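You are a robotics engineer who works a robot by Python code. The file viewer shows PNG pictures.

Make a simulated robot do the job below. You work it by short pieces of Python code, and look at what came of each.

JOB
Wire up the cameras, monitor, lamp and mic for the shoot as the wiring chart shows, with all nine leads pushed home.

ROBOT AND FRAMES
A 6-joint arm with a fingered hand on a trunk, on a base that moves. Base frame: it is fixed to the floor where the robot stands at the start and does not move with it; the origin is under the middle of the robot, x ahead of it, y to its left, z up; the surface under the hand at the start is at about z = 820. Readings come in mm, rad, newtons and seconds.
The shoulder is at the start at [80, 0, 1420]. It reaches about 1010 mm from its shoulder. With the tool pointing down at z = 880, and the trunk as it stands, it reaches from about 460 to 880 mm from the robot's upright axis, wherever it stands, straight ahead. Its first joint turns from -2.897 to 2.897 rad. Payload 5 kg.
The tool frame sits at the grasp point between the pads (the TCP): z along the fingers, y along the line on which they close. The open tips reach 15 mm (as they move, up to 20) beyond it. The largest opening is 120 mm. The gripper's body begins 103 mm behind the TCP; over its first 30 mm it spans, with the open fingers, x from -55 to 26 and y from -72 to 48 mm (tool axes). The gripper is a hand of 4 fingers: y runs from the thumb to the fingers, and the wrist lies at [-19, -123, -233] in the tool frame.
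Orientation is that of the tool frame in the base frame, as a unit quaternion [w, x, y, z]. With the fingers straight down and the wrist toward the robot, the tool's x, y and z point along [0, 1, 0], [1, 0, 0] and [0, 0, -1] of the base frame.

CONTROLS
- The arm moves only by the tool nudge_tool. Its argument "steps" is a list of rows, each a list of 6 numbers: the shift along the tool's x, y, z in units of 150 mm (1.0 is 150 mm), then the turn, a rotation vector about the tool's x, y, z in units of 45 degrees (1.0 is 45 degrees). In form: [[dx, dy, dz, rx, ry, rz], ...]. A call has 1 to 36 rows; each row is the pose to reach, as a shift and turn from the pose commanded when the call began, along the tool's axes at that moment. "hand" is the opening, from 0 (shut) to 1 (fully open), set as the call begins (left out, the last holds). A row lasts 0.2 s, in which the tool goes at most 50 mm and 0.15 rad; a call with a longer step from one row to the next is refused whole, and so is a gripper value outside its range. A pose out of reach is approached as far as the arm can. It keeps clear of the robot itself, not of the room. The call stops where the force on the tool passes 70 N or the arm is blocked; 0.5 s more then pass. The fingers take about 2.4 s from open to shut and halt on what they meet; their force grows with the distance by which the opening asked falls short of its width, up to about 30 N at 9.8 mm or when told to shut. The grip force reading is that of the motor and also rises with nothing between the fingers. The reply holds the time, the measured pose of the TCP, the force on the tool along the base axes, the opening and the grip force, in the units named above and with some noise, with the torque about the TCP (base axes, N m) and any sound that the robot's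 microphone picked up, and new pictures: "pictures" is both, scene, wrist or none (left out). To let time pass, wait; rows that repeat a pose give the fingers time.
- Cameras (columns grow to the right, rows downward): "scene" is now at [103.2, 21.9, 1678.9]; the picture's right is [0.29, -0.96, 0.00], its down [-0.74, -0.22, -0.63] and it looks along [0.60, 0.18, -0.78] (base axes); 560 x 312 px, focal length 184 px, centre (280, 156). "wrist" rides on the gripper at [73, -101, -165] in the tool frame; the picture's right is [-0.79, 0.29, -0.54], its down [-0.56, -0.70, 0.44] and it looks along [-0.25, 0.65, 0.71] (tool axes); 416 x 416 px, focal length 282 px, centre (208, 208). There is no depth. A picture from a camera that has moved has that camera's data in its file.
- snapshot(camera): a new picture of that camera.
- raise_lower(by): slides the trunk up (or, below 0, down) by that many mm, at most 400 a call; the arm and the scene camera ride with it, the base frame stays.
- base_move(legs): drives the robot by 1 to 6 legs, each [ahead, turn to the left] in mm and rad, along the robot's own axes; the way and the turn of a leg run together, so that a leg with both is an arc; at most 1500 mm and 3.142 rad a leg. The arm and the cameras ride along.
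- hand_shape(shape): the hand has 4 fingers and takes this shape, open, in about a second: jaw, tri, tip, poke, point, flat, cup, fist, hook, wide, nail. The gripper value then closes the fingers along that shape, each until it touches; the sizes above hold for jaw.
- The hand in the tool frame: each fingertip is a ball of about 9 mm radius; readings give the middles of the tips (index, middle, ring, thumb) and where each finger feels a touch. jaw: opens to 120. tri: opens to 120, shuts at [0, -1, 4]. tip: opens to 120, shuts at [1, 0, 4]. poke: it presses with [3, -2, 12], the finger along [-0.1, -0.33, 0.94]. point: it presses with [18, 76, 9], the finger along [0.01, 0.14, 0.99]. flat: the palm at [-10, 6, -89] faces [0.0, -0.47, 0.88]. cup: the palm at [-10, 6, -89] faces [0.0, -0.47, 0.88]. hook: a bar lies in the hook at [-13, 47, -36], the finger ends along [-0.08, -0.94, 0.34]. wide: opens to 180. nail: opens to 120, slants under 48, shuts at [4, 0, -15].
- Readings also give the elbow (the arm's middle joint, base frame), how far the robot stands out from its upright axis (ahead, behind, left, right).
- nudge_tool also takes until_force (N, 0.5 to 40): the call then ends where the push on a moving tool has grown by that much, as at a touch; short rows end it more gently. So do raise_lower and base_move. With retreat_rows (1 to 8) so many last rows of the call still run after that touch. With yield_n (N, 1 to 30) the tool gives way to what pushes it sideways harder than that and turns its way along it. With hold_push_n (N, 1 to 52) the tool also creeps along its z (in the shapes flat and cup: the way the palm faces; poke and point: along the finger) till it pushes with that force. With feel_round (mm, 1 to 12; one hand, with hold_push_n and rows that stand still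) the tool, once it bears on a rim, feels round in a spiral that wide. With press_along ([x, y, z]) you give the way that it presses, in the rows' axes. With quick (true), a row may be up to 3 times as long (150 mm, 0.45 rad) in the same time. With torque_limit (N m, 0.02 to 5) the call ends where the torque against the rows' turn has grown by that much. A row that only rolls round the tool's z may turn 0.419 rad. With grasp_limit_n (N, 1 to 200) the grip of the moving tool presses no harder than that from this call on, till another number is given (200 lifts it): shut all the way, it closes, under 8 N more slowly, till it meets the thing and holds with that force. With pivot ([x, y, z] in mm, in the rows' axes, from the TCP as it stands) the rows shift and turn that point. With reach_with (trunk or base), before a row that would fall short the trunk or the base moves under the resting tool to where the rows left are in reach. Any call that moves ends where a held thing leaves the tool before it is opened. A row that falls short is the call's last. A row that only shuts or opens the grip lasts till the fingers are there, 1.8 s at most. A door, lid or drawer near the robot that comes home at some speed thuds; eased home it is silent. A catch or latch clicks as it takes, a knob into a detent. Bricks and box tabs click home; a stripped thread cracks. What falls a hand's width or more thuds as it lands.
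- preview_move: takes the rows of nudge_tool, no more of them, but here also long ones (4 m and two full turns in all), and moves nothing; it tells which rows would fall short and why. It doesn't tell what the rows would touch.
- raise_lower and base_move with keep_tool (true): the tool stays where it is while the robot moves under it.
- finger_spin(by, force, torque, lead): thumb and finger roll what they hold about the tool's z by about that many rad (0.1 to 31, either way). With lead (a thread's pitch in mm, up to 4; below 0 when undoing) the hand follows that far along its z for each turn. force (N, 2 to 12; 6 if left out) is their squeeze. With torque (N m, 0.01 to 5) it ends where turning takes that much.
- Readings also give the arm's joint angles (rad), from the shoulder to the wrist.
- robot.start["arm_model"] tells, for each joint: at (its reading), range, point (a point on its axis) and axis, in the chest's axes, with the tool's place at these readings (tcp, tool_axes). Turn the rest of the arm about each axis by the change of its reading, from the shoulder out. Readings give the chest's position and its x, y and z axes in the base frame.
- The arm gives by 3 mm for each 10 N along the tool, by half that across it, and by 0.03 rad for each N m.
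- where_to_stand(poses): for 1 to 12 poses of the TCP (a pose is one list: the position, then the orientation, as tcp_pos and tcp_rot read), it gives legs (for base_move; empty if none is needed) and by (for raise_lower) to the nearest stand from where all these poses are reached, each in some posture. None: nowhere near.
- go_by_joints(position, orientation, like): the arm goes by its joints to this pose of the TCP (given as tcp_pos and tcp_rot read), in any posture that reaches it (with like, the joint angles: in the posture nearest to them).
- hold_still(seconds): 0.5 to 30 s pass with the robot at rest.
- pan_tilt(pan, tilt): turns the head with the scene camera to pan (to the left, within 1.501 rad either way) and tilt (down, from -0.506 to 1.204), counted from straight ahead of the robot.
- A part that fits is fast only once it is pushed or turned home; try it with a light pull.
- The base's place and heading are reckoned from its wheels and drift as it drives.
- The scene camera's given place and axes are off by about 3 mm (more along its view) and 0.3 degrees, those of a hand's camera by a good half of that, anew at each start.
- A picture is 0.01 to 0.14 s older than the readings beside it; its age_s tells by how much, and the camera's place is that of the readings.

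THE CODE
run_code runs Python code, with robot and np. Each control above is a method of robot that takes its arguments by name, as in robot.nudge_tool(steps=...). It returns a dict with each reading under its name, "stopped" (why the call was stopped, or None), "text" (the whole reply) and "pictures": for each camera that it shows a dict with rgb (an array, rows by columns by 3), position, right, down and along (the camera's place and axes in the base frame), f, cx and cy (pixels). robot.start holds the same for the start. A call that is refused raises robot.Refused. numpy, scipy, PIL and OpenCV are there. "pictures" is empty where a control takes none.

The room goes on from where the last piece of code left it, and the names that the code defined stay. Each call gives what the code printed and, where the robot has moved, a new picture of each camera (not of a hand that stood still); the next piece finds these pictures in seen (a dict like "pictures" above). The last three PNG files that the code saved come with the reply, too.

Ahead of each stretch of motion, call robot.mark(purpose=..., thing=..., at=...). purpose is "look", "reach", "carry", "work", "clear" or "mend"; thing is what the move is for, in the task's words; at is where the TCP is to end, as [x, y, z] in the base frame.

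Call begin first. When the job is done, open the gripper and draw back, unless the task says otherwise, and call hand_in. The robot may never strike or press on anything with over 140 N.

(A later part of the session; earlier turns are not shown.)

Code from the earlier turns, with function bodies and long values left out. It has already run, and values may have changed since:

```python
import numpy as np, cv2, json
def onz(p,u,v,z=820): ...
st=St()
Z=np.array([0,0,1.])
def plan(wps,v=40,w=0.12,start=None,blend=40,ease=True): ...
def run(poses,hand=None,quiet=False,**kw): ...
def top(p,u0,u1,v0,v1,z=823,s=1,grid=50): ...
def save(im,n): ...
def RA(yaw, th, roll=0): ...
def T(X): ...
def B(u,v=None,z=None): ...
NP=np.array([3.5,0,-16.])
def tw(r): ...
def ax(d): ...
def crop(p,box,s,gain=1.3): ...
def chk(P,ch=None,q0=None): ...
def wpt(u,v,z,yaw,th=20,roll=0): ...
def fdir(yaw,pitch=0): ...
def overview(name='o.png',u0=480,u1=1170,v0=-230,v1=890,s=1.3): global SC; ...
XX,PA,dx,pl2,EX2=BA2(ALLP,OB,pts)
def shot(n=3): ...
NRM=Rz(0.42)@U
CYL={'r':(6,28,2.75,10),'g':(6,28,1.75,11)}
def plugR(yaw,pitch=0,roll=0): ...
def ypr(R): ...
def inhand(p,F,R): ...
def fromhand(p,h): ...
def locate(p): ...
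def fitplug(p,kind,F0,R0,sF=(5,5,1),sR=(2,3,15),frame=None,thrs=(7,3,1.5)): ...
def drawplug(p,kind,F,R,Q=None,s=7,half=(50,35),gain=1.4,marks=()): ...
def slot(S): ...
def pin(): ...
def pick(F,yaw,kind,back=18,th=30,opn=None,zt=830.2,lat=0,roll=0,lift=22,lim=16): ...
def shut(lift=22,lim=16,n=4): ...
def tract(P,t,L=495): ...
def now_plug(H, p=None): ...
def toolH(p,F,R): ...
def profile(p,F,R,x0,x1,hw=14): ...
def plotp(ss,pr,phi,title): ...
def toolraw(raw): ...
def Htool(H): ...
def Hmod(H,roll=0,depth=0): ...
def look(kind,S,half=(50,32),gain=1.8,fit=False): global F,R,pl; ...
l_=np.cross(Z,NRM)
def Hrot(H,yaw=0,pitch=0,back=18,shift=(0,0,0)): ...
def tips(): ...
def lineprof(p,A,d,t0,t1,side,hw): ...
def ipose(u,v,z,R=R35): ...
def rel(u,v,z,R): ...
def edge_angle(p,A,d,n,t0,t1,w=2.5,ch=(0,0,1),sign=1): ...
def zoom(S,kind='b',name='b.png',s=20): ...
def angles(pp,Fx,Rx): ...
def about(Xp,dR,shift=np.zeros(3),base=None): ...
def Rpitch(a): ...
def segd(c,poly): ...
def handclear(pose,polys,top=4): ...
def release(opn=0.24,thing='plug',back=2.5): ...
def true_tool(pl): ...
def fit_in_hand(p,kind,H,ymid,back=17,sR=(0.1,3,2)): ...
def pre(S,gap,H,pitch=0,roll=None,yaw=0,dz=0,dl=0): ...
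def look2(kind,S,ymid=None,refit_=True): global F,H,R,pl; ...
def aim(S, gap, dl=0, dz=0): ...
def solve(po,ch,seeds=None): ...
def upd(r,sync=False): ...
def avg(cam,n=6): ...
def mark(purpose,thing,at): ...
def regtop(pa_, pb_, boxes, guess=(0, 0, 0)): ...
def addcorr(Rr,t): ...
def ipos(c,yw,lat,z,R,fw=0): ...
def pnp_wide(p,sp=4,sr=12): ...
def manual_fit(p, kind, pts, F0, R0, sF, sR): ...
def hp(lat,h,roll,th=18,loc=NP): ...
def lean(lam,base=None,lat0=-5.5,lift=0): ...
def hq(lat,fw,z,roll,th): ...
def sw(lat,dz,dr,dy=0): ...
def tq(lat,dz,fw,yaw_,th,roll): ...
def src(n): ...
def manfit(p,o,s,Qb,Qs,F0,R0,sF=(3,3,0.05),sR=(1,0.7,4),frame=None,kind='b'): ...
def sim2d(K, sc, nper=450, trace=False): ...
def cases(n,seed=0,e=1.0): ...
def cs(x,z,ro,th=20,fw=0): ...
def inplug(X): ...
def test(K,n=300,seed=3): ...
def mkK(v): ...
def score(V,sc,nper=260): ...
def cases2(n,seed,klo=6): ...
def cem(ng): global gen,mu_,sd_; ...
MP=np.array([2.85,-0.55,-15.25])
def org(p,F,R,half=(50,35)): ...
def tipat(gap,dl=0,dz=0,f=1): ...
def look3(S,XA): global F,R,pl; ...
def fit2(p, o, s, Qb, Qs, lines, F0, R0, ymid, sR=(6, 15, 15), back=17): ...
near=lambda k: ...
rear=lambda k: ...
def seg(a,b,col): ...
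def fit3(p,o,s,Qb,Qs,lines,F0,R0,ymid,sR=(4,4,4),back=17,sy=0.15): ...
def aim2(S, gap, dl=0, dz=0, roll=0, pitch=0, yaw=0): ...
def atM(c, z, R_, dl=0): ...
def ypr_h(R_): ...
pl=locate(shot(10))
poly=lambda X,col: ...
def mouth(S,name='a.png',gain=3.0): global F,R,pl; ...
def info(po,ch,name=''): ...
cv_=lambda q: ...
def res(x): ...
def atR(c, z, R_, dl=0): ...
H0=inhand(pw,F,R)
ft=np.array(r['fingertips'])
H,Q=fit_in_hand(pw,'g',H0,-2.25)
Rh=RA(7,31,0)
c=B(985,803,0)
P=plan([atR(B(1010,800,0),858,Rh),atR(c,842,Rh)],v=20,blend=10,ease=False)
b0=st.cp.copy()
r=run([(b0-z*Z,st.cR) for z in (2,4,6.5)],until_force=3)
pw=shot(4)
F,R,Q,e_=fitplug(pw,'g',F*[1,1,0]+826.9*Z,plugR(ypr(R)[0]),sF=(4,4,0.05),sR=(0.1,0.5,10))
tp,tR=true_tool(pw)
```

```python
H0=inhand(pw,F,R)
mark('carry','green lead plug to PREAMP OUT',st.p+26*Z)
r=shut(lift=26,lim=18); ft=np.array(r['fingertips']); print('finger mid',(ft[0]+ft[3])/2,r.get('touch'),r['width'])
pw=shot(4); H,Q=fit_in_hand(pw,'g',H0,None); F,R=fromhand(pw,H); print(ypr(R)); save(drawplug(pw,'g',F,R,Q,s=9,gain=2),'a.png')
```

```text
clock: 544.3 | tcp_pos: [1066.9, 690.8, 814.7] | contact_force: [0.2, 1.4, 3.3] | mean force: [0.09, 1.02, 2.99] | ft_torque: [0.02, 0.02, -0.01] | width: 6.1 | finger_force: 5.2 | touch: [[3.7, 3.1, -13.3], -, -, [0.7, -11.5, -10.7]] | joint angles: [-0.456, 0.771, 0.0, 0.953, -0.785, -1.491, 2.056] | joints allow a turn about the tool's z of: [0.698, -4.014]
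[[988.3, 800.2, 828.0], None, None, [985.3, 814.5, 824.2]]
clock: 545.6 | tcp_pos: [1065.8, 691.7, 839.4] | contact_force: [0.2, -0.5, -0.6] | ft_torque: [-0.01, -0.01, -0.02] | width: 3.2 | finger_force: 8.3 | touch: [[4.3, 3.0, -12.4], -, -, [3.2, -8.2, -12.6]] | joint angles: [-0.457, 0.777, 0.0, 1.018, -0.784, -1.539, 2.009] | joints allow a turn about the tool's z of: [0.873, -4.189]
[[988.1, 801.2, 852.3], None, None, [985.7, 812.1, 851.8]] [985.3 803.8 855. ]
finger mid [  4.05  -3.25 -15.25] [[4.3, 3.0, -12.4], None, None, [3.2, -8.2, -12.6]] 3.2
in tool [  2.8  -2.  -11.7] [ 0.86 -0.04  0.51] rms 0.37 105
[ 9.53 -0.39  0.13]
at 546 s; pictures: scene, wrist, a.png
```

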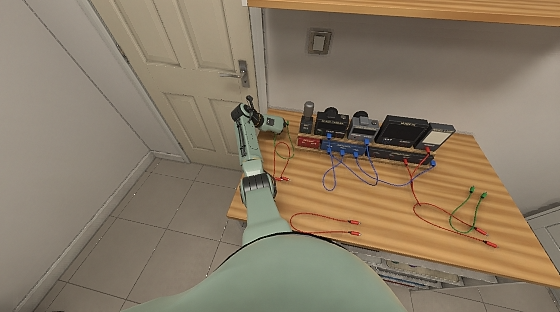

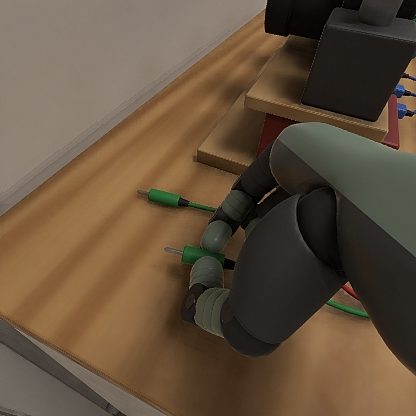

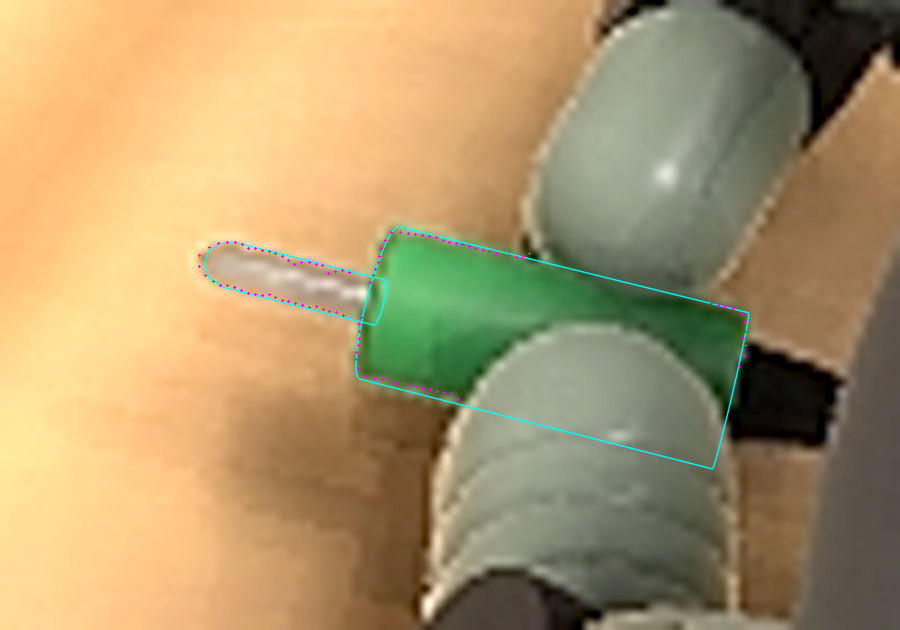

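```python
H,Q=fit_in_hand(pw,'g',H,-2.1,sR=(0.1,1,1)); tp,tR=true_tool(pw); st.cp=(tp+st.p)/2; OFF=np.array([0.5,0.5,1.0])
S=XX['pOUT']; e=pre(S,27,H,roll=-10)
W=[wpt(940,805,888,6,31),wpt(830,775,900,2,31,-4),wpt(795,650,885,-2,31,-8),pre(S,52,H,roll=-10,dz=4),e]
P=plan(W,v=34,blend=30); qs=chk(P); chk([pre(S,-3,H,roll=-10)],q0=qs[-1])
mark('carry','green lead plug to PREAMP OUT',e[0])
r=run(P,hand=0)
def look4(kind,S,refit=False,ymid=None,gain=2.0):
    global pl,F,R,H
    pl=locate(shot(6)); Q=None
    if refit: H,Q=fit_in_hand(pl,kind,H,ymid,sR=(0.1,1.5,1.0))
    F,R=fromhand(pl,H); tip=F+CYL[kind][3]*R[:,0]; d=S-tip
    print('plug',T(F).round(1),ypr(R),'tip to go: along %.1f left %.1f up %.1f'%(d@NRM,d@l_,d[2]))
    save(drawplug(pl,kind,F,R,Q,marks=[S],half=(55,35),gain=gain,s=9),'a.png')
look4('g',S); zoom(S,'g'); overview('c.png',600,1100,400,890,1.8)
```

```text
depth by fingers -0.2
in tool [  2.9  -2.1 -11.9] [ 0.86 -0.04  0.51] rms 0.36 105
n 13 worst 0.0 qend [-0.28, 0.3, 0.0, 1.78, -0.95, -1.7, 1.7] maxstep 0.15
clear [('thk', 'table', 31, 12), ('thk', 'board', 34, 12), ('ring', 'table', 34, 0), ('thk', 'low', 37, 12)]
n 1 worst 0.0 qend [-0.26, 0.37, 0.0, 1.68, -0.94, -1.67, 1.72] maxstep 0.1
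clear [('thk', 'low', 7, 0), ('dip', 'low', 12, 0), ('thk', 'board', 13, 0), ('pip', 'low', 22, 0)]
clock: 548.7 | tcp_pos: [895.6, 497.7, 849.1] | contact_force: [0.5, 1.2, -0.2] | ft_torque: [0.0, 0.0, -0.04] | width: 2.2 | finger_force: 7.8 | touch: [[7.5, 2.4, -7.0], -, -, [7.0, -8.1, -8.7]] | joint angles: [-0.276, 0.309, 0.0, 1.78, -0.946, -1.707, 1.702] | joints allow a turn about the tool's z of: [0.524, -3.491]
pnp n 33 med err 0.22 x [ 0.29 -1.76  0.52  1.54  1.62  0.75]
plug [853.9 595.6 859.7] [ 0.18 -0.26 -9.41] tip to go: along 14.0 left 0.7 up -2.3
at 549 s; pictures: scene, wrist, a.png, b.png, c.png
```

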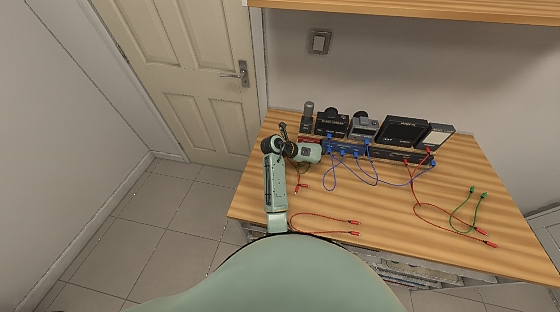

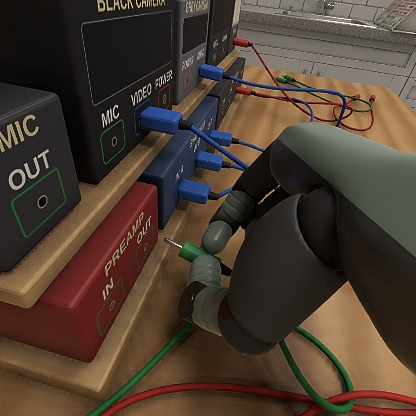

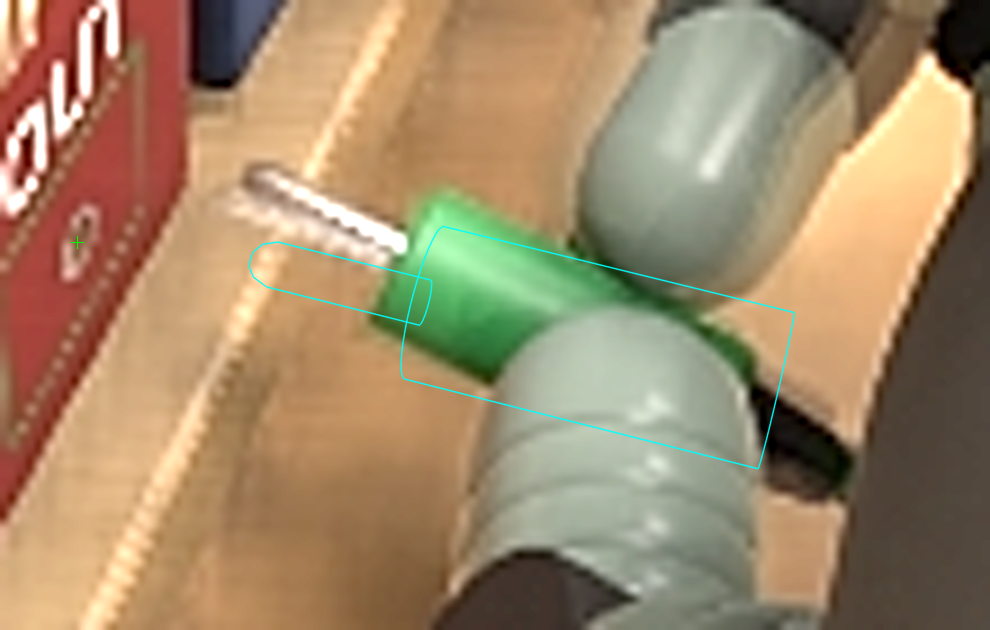

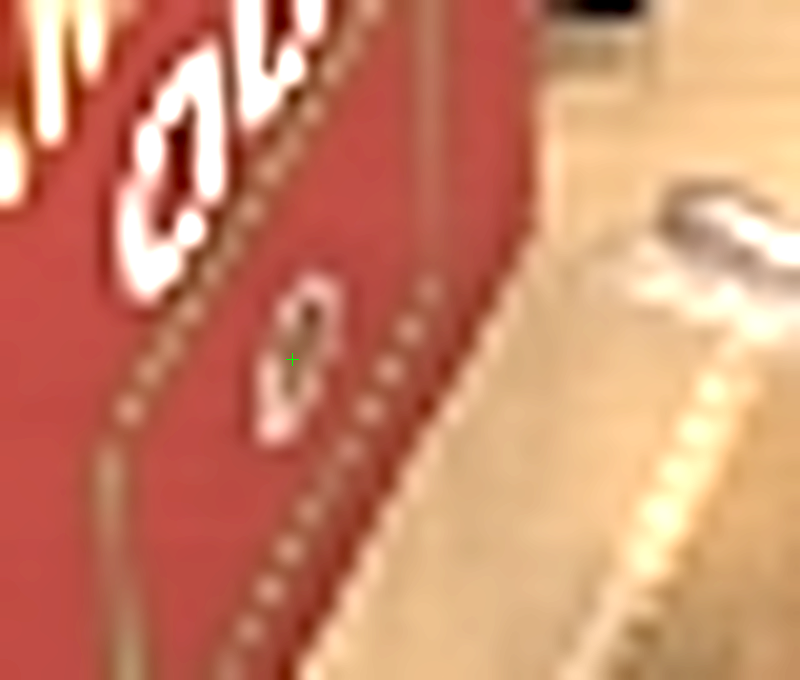

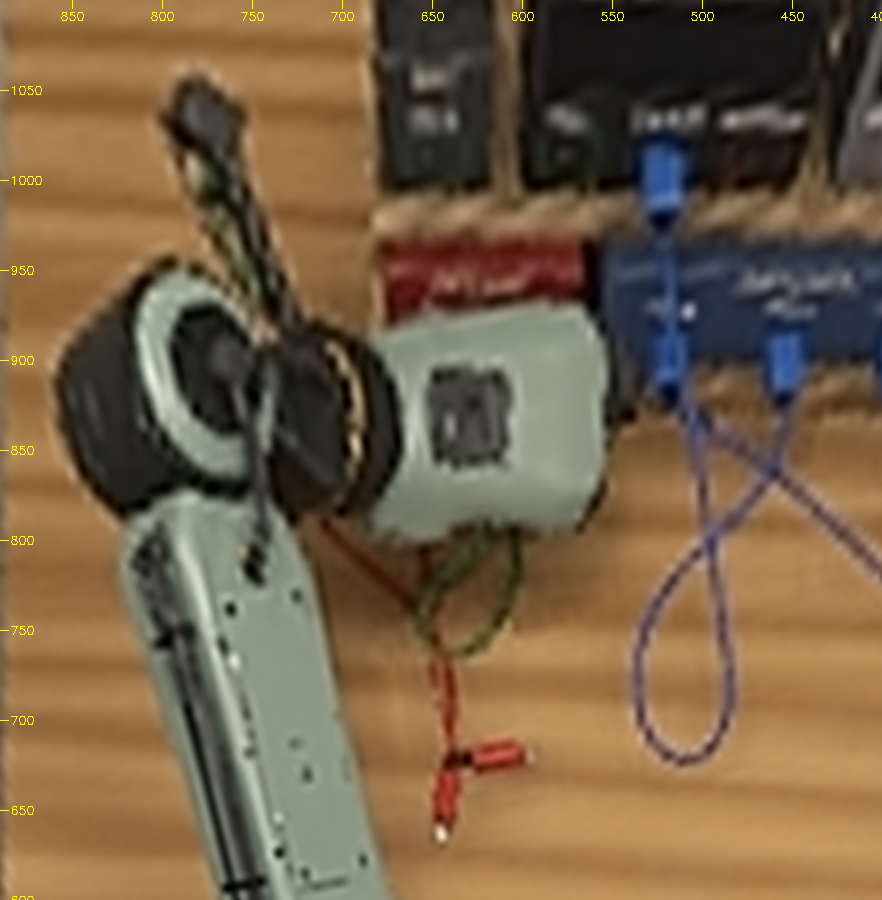

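```python
pl=locate(shot(8)); o=np.array([158,226]); save(crop(pl,(158,226,240,286),14,1.8),'a.png'); print(st.r['fingertips'],st.r['touch'])
tp,tR=true_tool(pl); print(tw(st.r))
save(crop(pl,(0,150,416,416),3,1.5),'b.png')
```

```text
pnp n 33 med err 0.21 x [ 0.29 -1.76  0.46  1.43  1.68  0.66]
[[9.0, 9.5, -13.1], [-10.9, -4.4, -69.2], [-32.8, -4.8, -78.2], [5.4, -14.1, -15.7]] [[7.5, 2.4, -7.0], None, None, [7.0, -8.1, -8.7]]
[[845.3, 592.0, 859.2], None, None, [844.5, 602.6, 858.6]]
at 549 s; pictures: a.png, b.png
```

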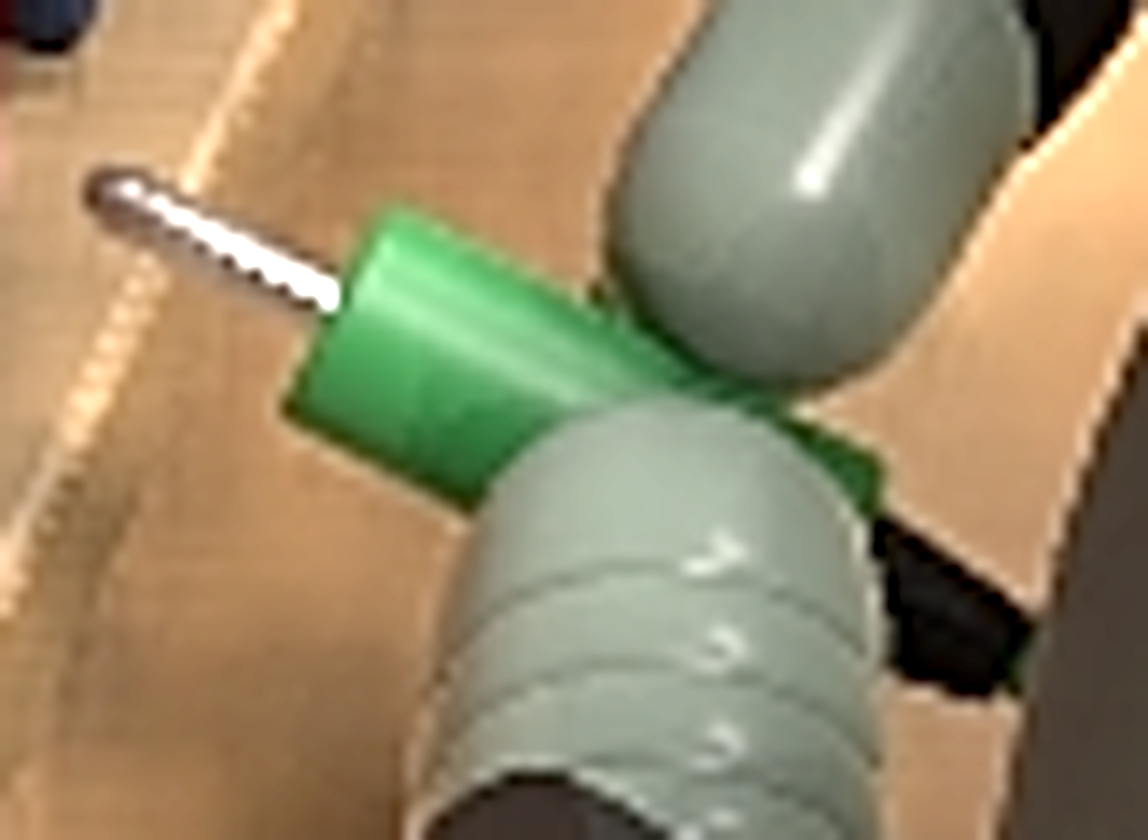

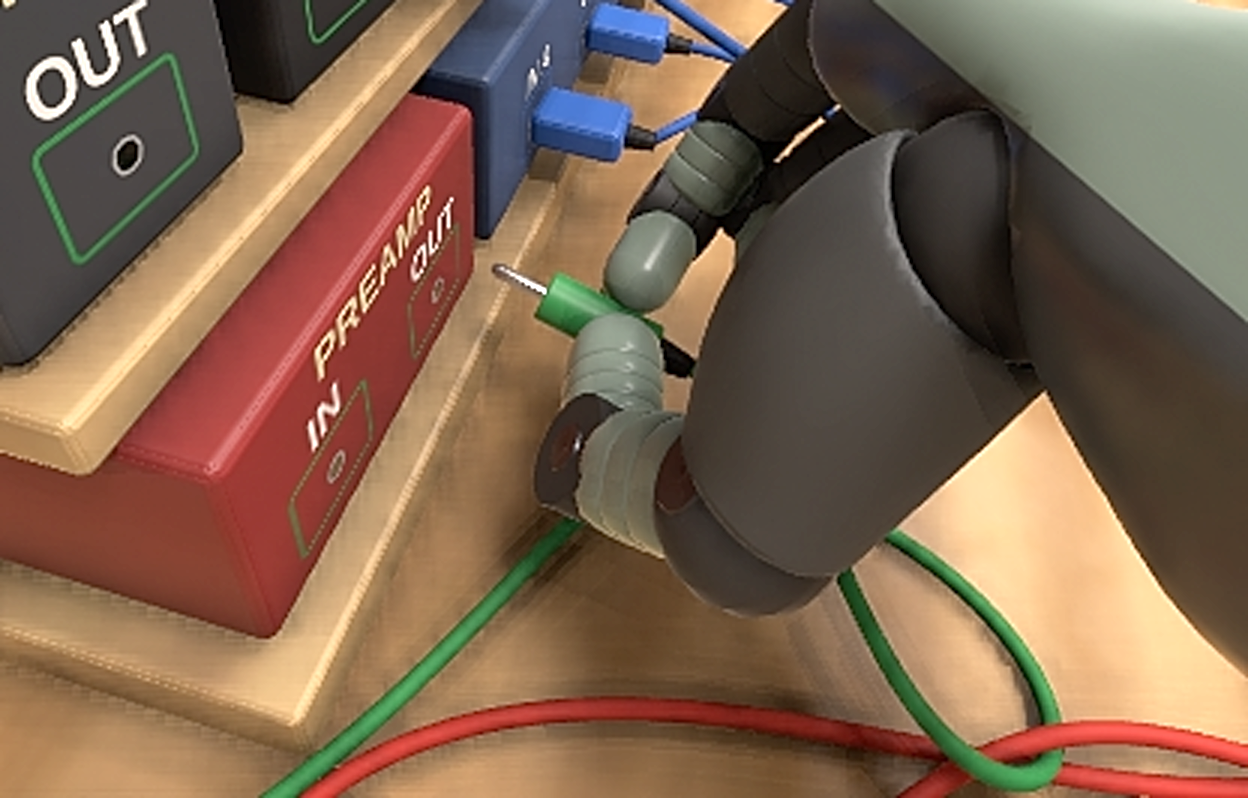

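```python
tp,tR=true_tool(pl); OFF=st.cp-tp; print(OFF)
Rh=RA(-1,23,0); c=B(822,598,0)
P=plan([atR(c,858,RA(-1,27,-4)),atR(c,845,Rh)],v=14,blend=6,ease=False); qs=chk(P+[atR(c,831,Rh)])
mark('mend','green lead plug for PREAMP OUT',atR(c,832,Rh)[0])
r=run(P,quiet=True)
r=run([atR(c,z,Rh) for z in (841,837,834,831)],until_force=3); print('down',pin().round(1),tw(r))
pl=locate(shot(4)); save(crop(pl,(100,170,330,380),4.2,1.7),'a.png')
```

```text
[ 1.42  0.8  -1.4 ]
n 4 worst 0.0 qend [-0.21, 0.32, 0.0, 1.79, -0.74, -1.81, 1.65] maxstep 0.07
clear [('ring', 'table', 6, 3), ('thk', 'table', 7, 3), ('dip', 'table', 9, 3), ('ringp', 'table', 10, 3)]
STOPPED stopped in row 4: the force on the tool changed by as much as was asked; the commanded pose now lies on the row's line, as far along as the tool got
clock: 551.7 | tcp_pos: [880.8, 504.4, 818.6] | contact_force: [0.5, 0.3, 1.6] | ft_torque: [-0.01, -0.02, -0.03] | width: 2.8 | finger_force: 11.0 | touch: [[2.7, 2.9, -8.6], -, -, [3.4, -7.8, -9.0]] | joint angles: [-0.211, 0.325, 0.0, 1.792, -0.738, -1.82, 1.642] | joints allow a turn about the tool's z of: [0.349, -3.491] | stopped in row 4: the force on the tool changed by as much as was asked; the commanded pose now lies on the row's line, as far along as the tool got
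down [824.1 597.8 834.7] [[826.2, 594.9, 827.6], None, None, [826.9, 605.6, 828.3]]
pnp n 22 med err 0.35 x [-0.31 -1.4   0.94  1.55  1.96 -0.13]
at 552 s; pictures: scene, wrist, a.png
```

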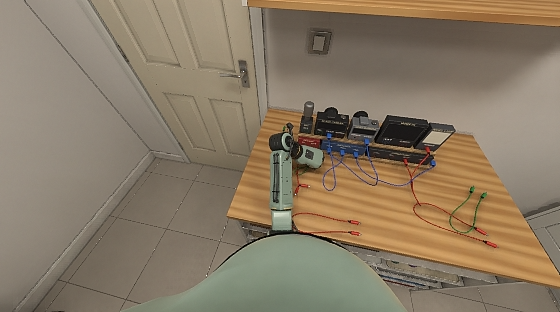

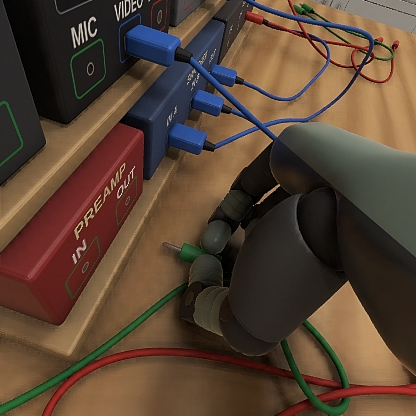

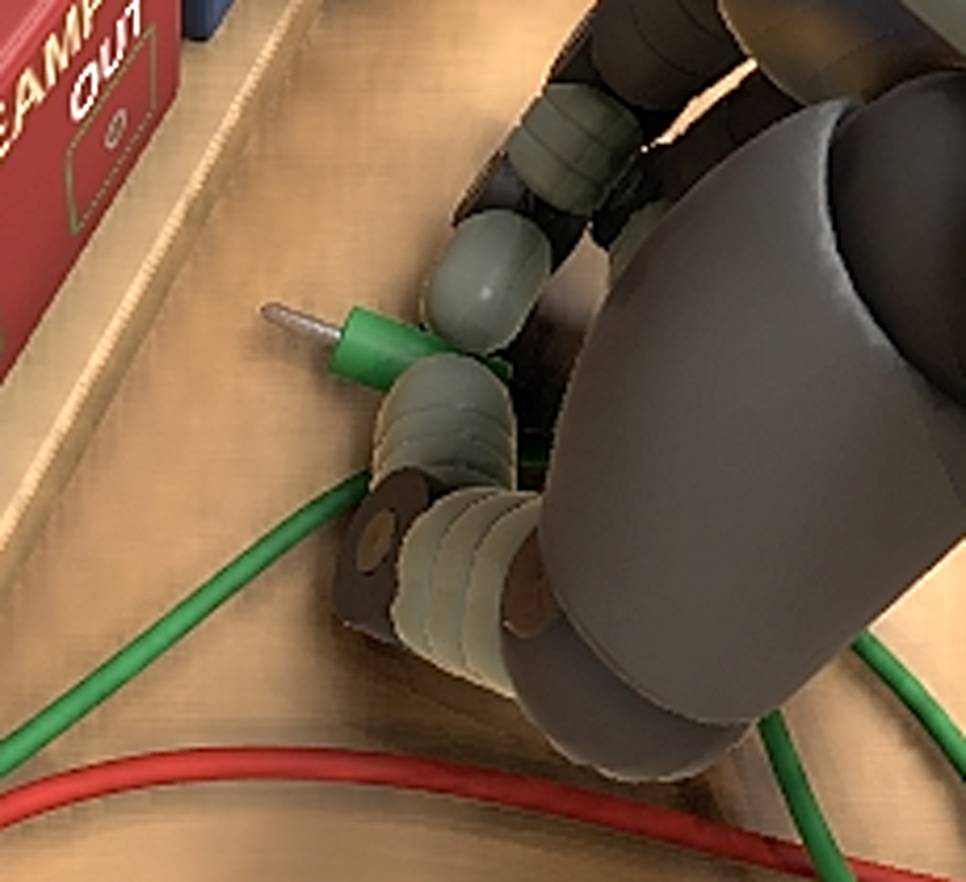

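```python
b0=st.cp.copy()
r=run([(b0,st.cR)],hand=0.1,quiet=True)
r=run([(b0-z*Z,st.cR) for z in (2,4,6)],until_force=3); print('down',pin().round(1),tw(r))
pl=locate(shot(4)); F0,R0=fromhand(pl,H); F,R,Q,e_=fitplug(pl,'g',onz(pl,100+343/4.2,170+338/4.2,826.9),plugR(-3),sF=(4,4,0.05),sR=(0.1,0.5,10)); tp,tR=true_tool(pl); print(T(F),ypr(R),e_,'pinch rel',(R.T@(tp+tR@MP-F)).round(1))
save(drawplug(pl,'g',F,R,Q,half=(60,50),gain=2),'a.png')
```

```text
STOPPED stopped in row 3: the force on the tool changed by as much as was asked; the commanded pose now lies on the row's line, as far along as the tool got
clock: 554.2 | tcp_pos: [881.0, 505.1, 816.4] | contact_force: [0.4, -1.1, 3.2] | ft_torque: [0.06, 0.0, 0.01] | width: 11.9 | finger_force: 0.0 | joint angles: [-0.209, 0.325, 0.0, 1.792, -0.737, -1.819, 1.642] | joints allow a turn about the tool's z of: [0.349, -3.491] | stopped in row 3: the force on the tool changed by as much as was asked; the commanded pose now lies on the row's line, as far along as the tool got
down [824.2 598.5 832.5] []
pnp n 22 med err 0.36 x [ 0.57 -0.75  2.4   0.3   1.74  1.93]
[847.02 597.51 826.9 ] [-31.05   0.01   0.  ] 0.3535242494455966 pinch rel [-22.4 -13.    5.6]
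at 554 s; pictures: scene, wrist, a.png
```

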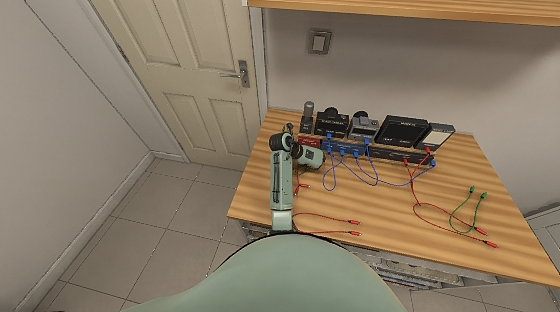

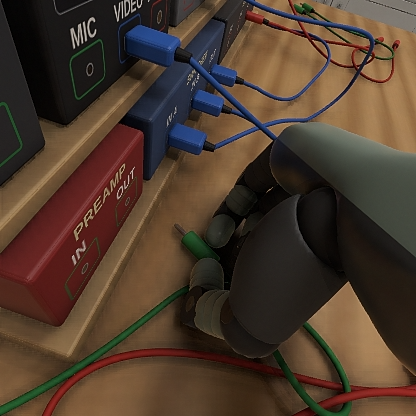

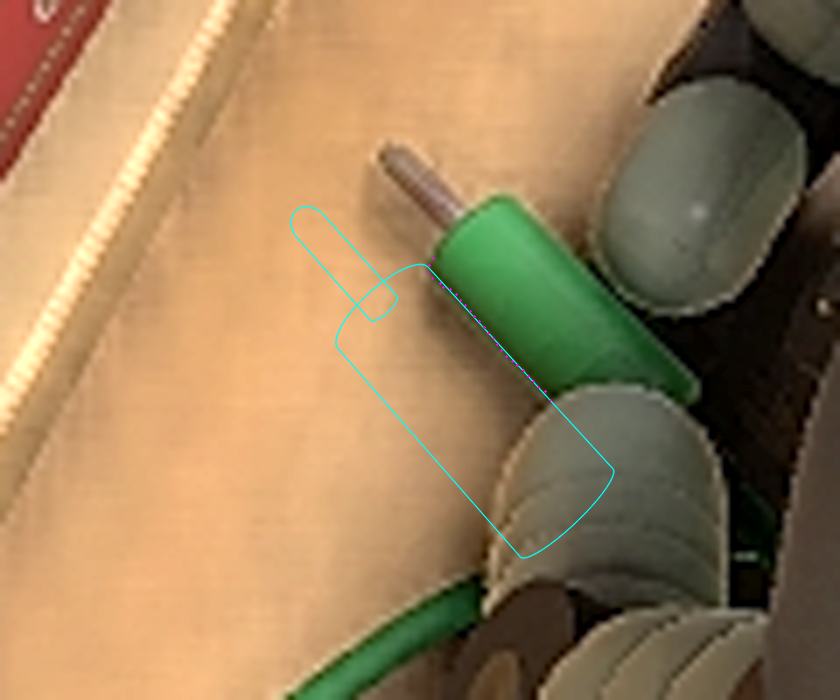

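```python
o=org(pl,F,R,(60,50))
F,R,Q,e_=fitplug(pl,'g',onz(pl,o[0]+465/7,o[1]+225/7,826.9),plugR(-31),sF=(4,4,0.05),sR=(0.1,0.5,10)); print(T(F),ypr(R),e_,'pinch rel',(R.T@(tp+tR@MP-F)).round(1),T(tp+tR@NP))
save(drawplug(pl,'g',F,R,Q,half=(60,50),gain=2),'a.png')
for xy in ((95,395),(140,322),(185,288),(222,276)): print(T(onz(pl,*xy,823)).round())
OFF=st.cp-tp; print(OFF)
for yw in (-15,-22,-28):
    Rh=RA(yw,23,0); po=atR(F-16.5*R[:,0],831,Rh); chk([po]); print([T(po[0]-OFF+Rh@np.array(x)).round() for x in ((-3,-20,-7),(3,-45,-26))])
```

```text
[841.31 586.01 826.9 ] [-30.49  -0.01  -0.  ] 0.6723063199751272 pinch rel [-23.5   0.    5.6] [821.4  597.37 833.39]
[855. 689. 823.]
[849. 650. 823.]
[831. 621. 823.]
[810. 604. 823.]
[ 2.98  0.84 -0.87]
n 1 worst 0.0 qend [-0.23, 0.42, 0.0, 1.63, -0.81, -1.93, 1.86] maxstep 0.22
clear [('ring', 'table', 7, 0), ('thk', 'table', 7, 0), ('dip', 'table', 10, 0), ('ringp', 'table', 10, 0)]
[array([830., 614., 820.]), array([835., 638., 840.])]
n 1 worst 0.0 qend [-0.24, 0.46, 0.0, 1.56, -0.82, -1.99, 1.97] maxstep 0.32
clear [('ring', 'table', 7, 0), ('thk', 'table', 7, 0), ('dip', 'table', 10, 0), ('ringp', 'table', 10, 0)]
[array([832., 613., 820.]), array([840., 637., 840.])]
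n 1 worst 9.3 qend [-0.24, 0.5, 0.0, 1.49, -0.83, -2.01, 2.06] maxstep 0.42
clear [('cam', 'mic', 3, 0), ('ring', 'table', 7, 0), ('thk', 'table', 7, 0), ('dip', 'table', 10, 0)]
[array([834., 613., 820.]), array([844., 636., 840.])]
at 554 s; pictures: a.png
```

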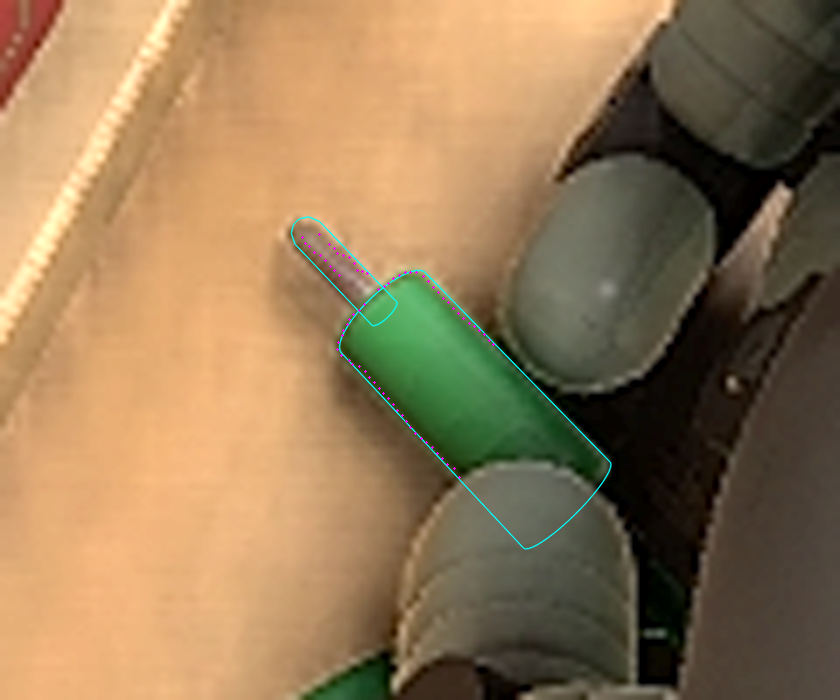

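```python
OFF=np.array([2.0,0.8,-0.5])
Rh=RA(-8,23,0); c=B(828,584,0)
P=[atR(B(823,596,0),835.5,RA(-3,23,0)),atR(B(826,590,0),835,RA(-6,23,0)),atR(c,834.5,Rh)]; chk(P)
r=run(P,hand=0.115,quiet=True)
r=run([atR(c,z,Rh) for z in (833,831,829)],until_force=3); print('down',pin().round(1),tw(r))
pl=locate(shot(4)); tp,tR=true_tool(pl); print(T(tp+tR@NP)); save(crop(pl,(130,190,290,340),6,1.8),'a.png')
```

```text
n 3 worst 0.0 qend [-0.2, 0.37, 0.0, 1.72, -0.78, -1.86, 1.73] maxstep 0.04
clear [('ring', 'table', 11, 2), ('thk', 'table', 11, 2), ('dip', 'table', 13, 2), ('ringp', 'table', 14, 2)]
STOPPED stopped in row 3: the force on the tool changed by as much as was asked; the commanded pose now lies on the row's line, as far along as the tool got
clock: 556.4 | tcp_pos: [885.0, 490.8, 816.4] | contact_force: [-0.2, 1.1, 1.3] | ft_torque: [0.05, 0.01, -0.03] | width: 14.2 | finger_force: 0.0 | joint angles: [-0.202, 0.367, 0.0, 1.721, -0.78, -1.855, 1.728] | joints allow a turn about the tool's z of: [0.175, -3.665] | stopped in row 3: the force on the tool changed by as much as was asked; the commanded pose now lies on the row's line, as far along as the tool got
down [829.8 585.3 832.5] []
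pnp n 21 med err 0.31 x [-0.12 -0.56  2.79  1.29  4.62  0.17]
[827.09 584.5  833.27]
at 556 s; pictures: scene, wrist, a.png
```

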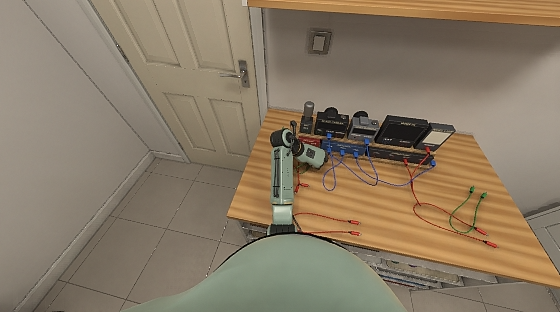

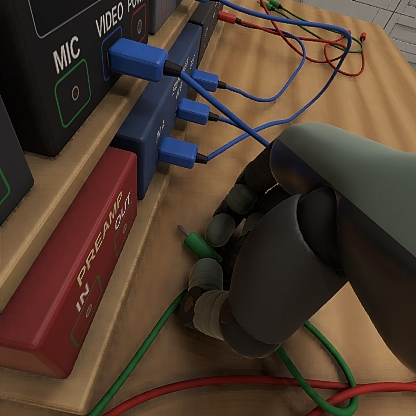

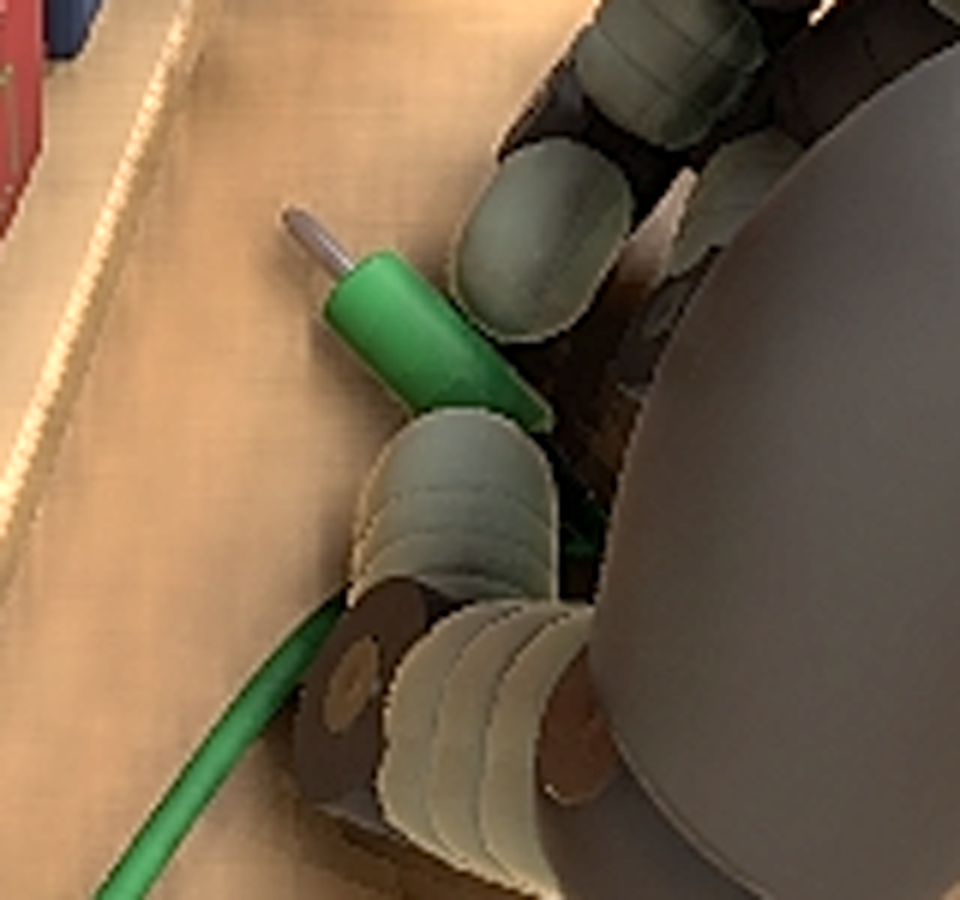

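```python
F,R,Q,e_=fitplug(pl,'g',onz(pl,130+357/6,190+280/6,826.9),plugR(-38),sF=(4,4,0.05),sR=(0.1,0.5,10)); print(T(F),ypr(R),e_,'pinch rel',(R.T@(tp+tR@MP-F)).round(1))
ft=np.array(st.r['fingertips']); print([(R.T@(tp+tR@ft[i]-F)).round(1) for i in (0,3)])
save(drawplug(pl,'g',F,R,Q,half=(60,50),gain=2.5),'a.png')
ps=avg('scene',3); save(top(ps,600,950,480,760,s=3),'c.png')
```

```text
[843.61 571.08 826.9 ] [-37.26  -0.11   0.  ] 0.5995148010089054 pinch rel [-21.8   1.    5.4]
[array([-11.9, -13.5,   4.9]), array([-31. ,  15.6,   6.8])]
at 556 s; pictures: a.png, c.png
```

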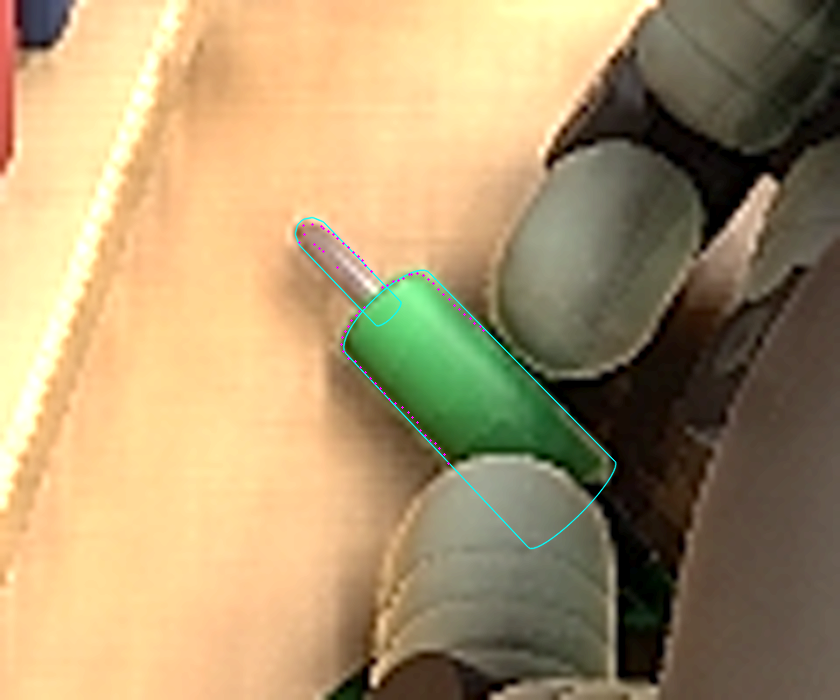

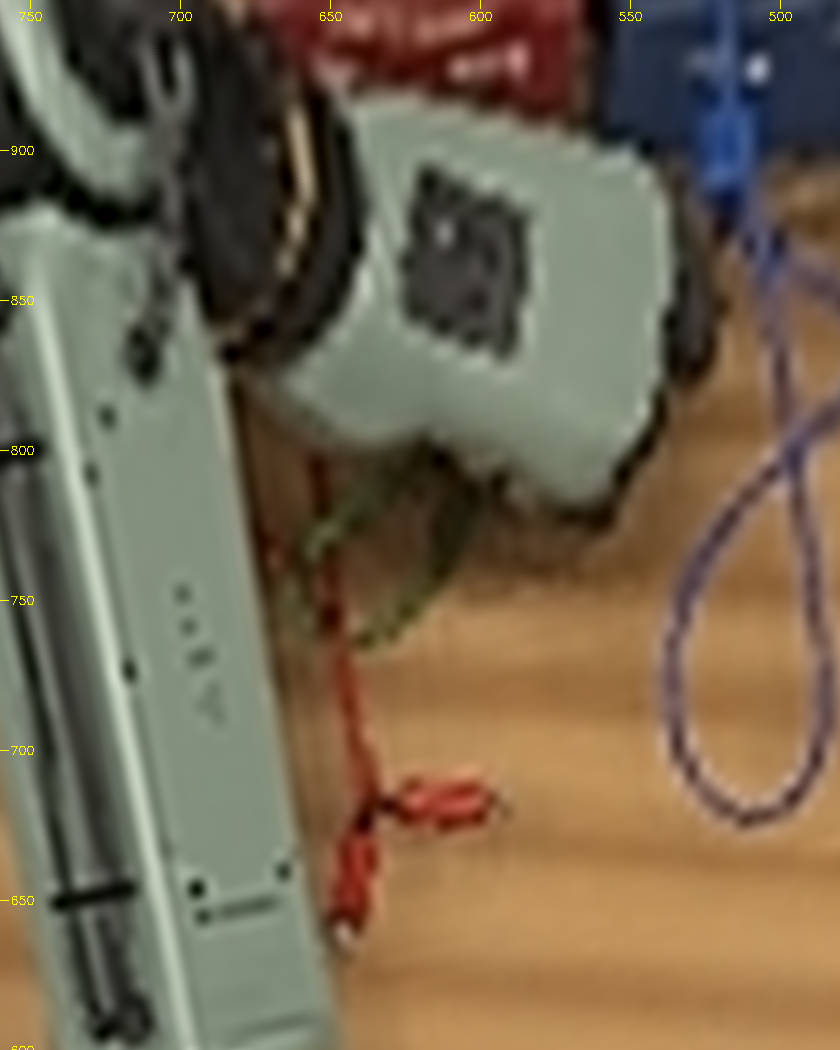

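```python
OFF=st.cp-tp; print(OFF); OFF=np.array([2.3,0.8,-0.5])
Rh=RA(-19,24,0); c=F-14.5*R[:,0]+0.5*R[:,1]
P=[(st.cp+3*Z,st.cR),atR((c+tp+tR@MP)/2,837,RA(-13,23.5,0)),atR(c,836,Rh)]; chk(P+[atR(c,830,Rh)])
r=run(P[:1],hand=0.19,quiet=True)
r=run(P[1:]+[atR(c,z,Rh) for z in (833.5,831,829)],until_force=3); print('down',pin().round(1),tw(r))
pl=locate(shot(4)); tp,tR=true_tool(pl); print(T(tp+tR@NP))
F,R,Q,e_=fitplug(pl,'g',F,R,sF=(4,4,0.05),sR=(0.1,0.5,10)); print(T(F),ypr(R),e_,'pinch rel',(R.T@(tp+tR@MP-F)).round(1))
save(drawplug(pl,'g',F,R,Q,half=(60,50),gain=2.5),'a.png')
```

```text
[ 2.79  0.53 -0.76]
n 4 worst 0.0 qend [-0.21, 0.43, 0.0, 1.59, -0.82, -1.93, 1.91] maxstep 0.1
clear [('ring', 'table', 5, 3), ('thk', 'table', 6, 3), ('dip', 'table', 9, 3), ('ringp', 'table', 9, 3)]
STOPPED stopped in row 5: the force on the tool changed by as much as was asked; the commanded pose now lies on the row's line, as far along as the tool got
clock: 558.8 | tcp_pos: [888.5, 485.1, 816.5] | contact_force: [-0.4, 0.5, 0.9] | ft_torque: [0.04, -0.02, -0.02] | width: 23.6 | finger_force: 0.1 | joint angles: [-0.209, 0.435, 0.0, 1.6, -0.819, -1.937, 1.911] | joints allow a turn about the tool's z of: [0.175, -3.84] | stopped in row 5: the force on the tool changed by as much as was asked; the commanded pose now lies on the row's line, as far along as the tool got
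down [833.7 580.6 832.5] []
pnp n 10 med err 0.26 x [ 0.52 -0.84  0.75 -0.49  3.08  1.91]
[831.75 579.47 831.19]
[841.57 571.47 826.9 ] [-45.63  -0.24  -0.02] 0.5636534481172502 pinch rel [-13.1  -1.1   3.3]
at 559 s; pictures: scene, wrist, a.png
```

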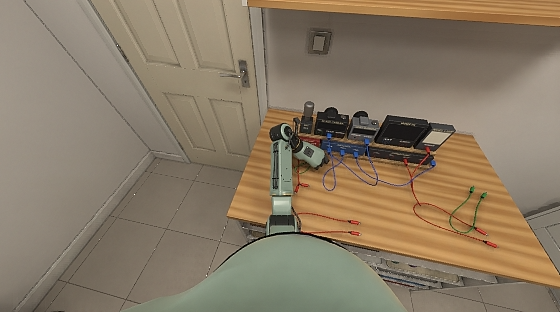

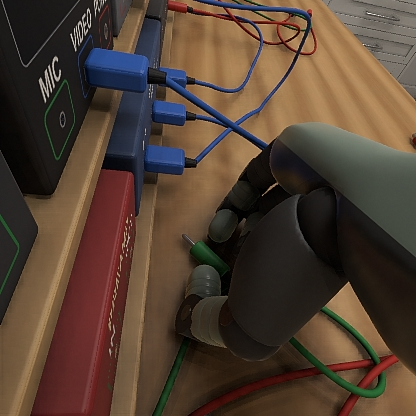

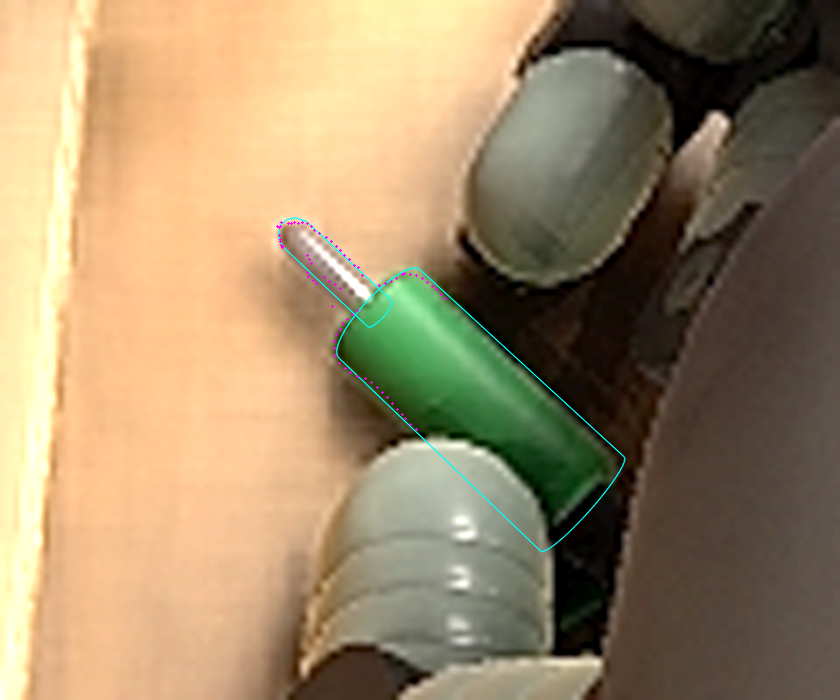

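```python
b0=st.cp-2.5*fdir(-19)
r=run([(b0,st.cR)]*5,hand=0,grasp_limit_n=5,hold_push_n=3,press_along=ax(-Z)); print(tw(r))
r=run([(st.cp,st.cR)]*2,hand=0,grasp_limit_n=18); print(r['fingertips'])
pl=locate(shot(4)); tp,tR=true_tool(pl); print(T(tp+tR@NP))
save(crop(pl,(158,226,240,286),14,2.4),'b.png')
c=tp+tR@MP
F,R,Q,e_=fitplug(pl,'g',(c+15*fdir(-22))*[1,1,0]+827*Z,plugR(-22),sF=(4,4,0.05),sR=(0.1,0.5,10),thrs=(10,6,3,1.5)); print(T(F),ypr(R),e_,'pinch rel',(R.T@(tp+tR@MP-F)).round(1))
save(drawplug(pl,'g',F,R,Q,half=(60,50),gain=2.5),'a.png')
```

```text
clock: 560.3 | tcp_pos: [886.5, 486.3, 815.2] | contact_force: [0.0, 0.6, 1.7] | mean force: [0.41, 0.07, 1.07] | ft_torque: [0.0, 0.04, -0.05] | width: 6.1 | finger_force: 4.8 | touch: [[5.9, 2.6, -11.7], -, -, [0.6, -8.2, -14.2]] | joint angles: [-0.213, 0.429, 0.0, 1.607, -0.82, -1.941, 1.911] | joints allow a turn about the tool's z of: [0.0, -3.84]
[[834.5, 577.8, 828.3], None, None, [832.5, 590.0, 828.4]]
clock: 561.3 | tcp_pos: [886.5, 486.4, 815.5] | contact_force: [-0.4, 1.0, 2.7] | mean force: [0.51, 0.47, 1.72] | ft_torque: [0.01, 0.03, -0.02] | width: 2.8 | finger_force: 18.1 | touch: [[6.6, 2.9, -9.8], -, -, [5.1, -8.2, -10.3]] | joint angles: [-0.211, 0.429, 0.0, 1.607, -0.82, -1.941, 1.911] | joints allow a turn about the tool's z of: [0.0, -3.84]
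[[7.0, 8.8, -14.0], [-10.7, -1.1, -68.6], [-32.5, -5.7, -76.7], [2.6, -14.7, -17.5]]
pnp n 14 med err 0.38 x [ 0.34 -0.89  0.4  -1.47  0.88  1.62]
[829.23 580.68 831.21]
[845.63 578.48 827.  ] [-10.4    0.11  -0.01] 0.7455789323826754 pinch rel [-16.7  -0.2   3.3]
at 562 s; pictures: scene, wrist, b.png, a.png
```

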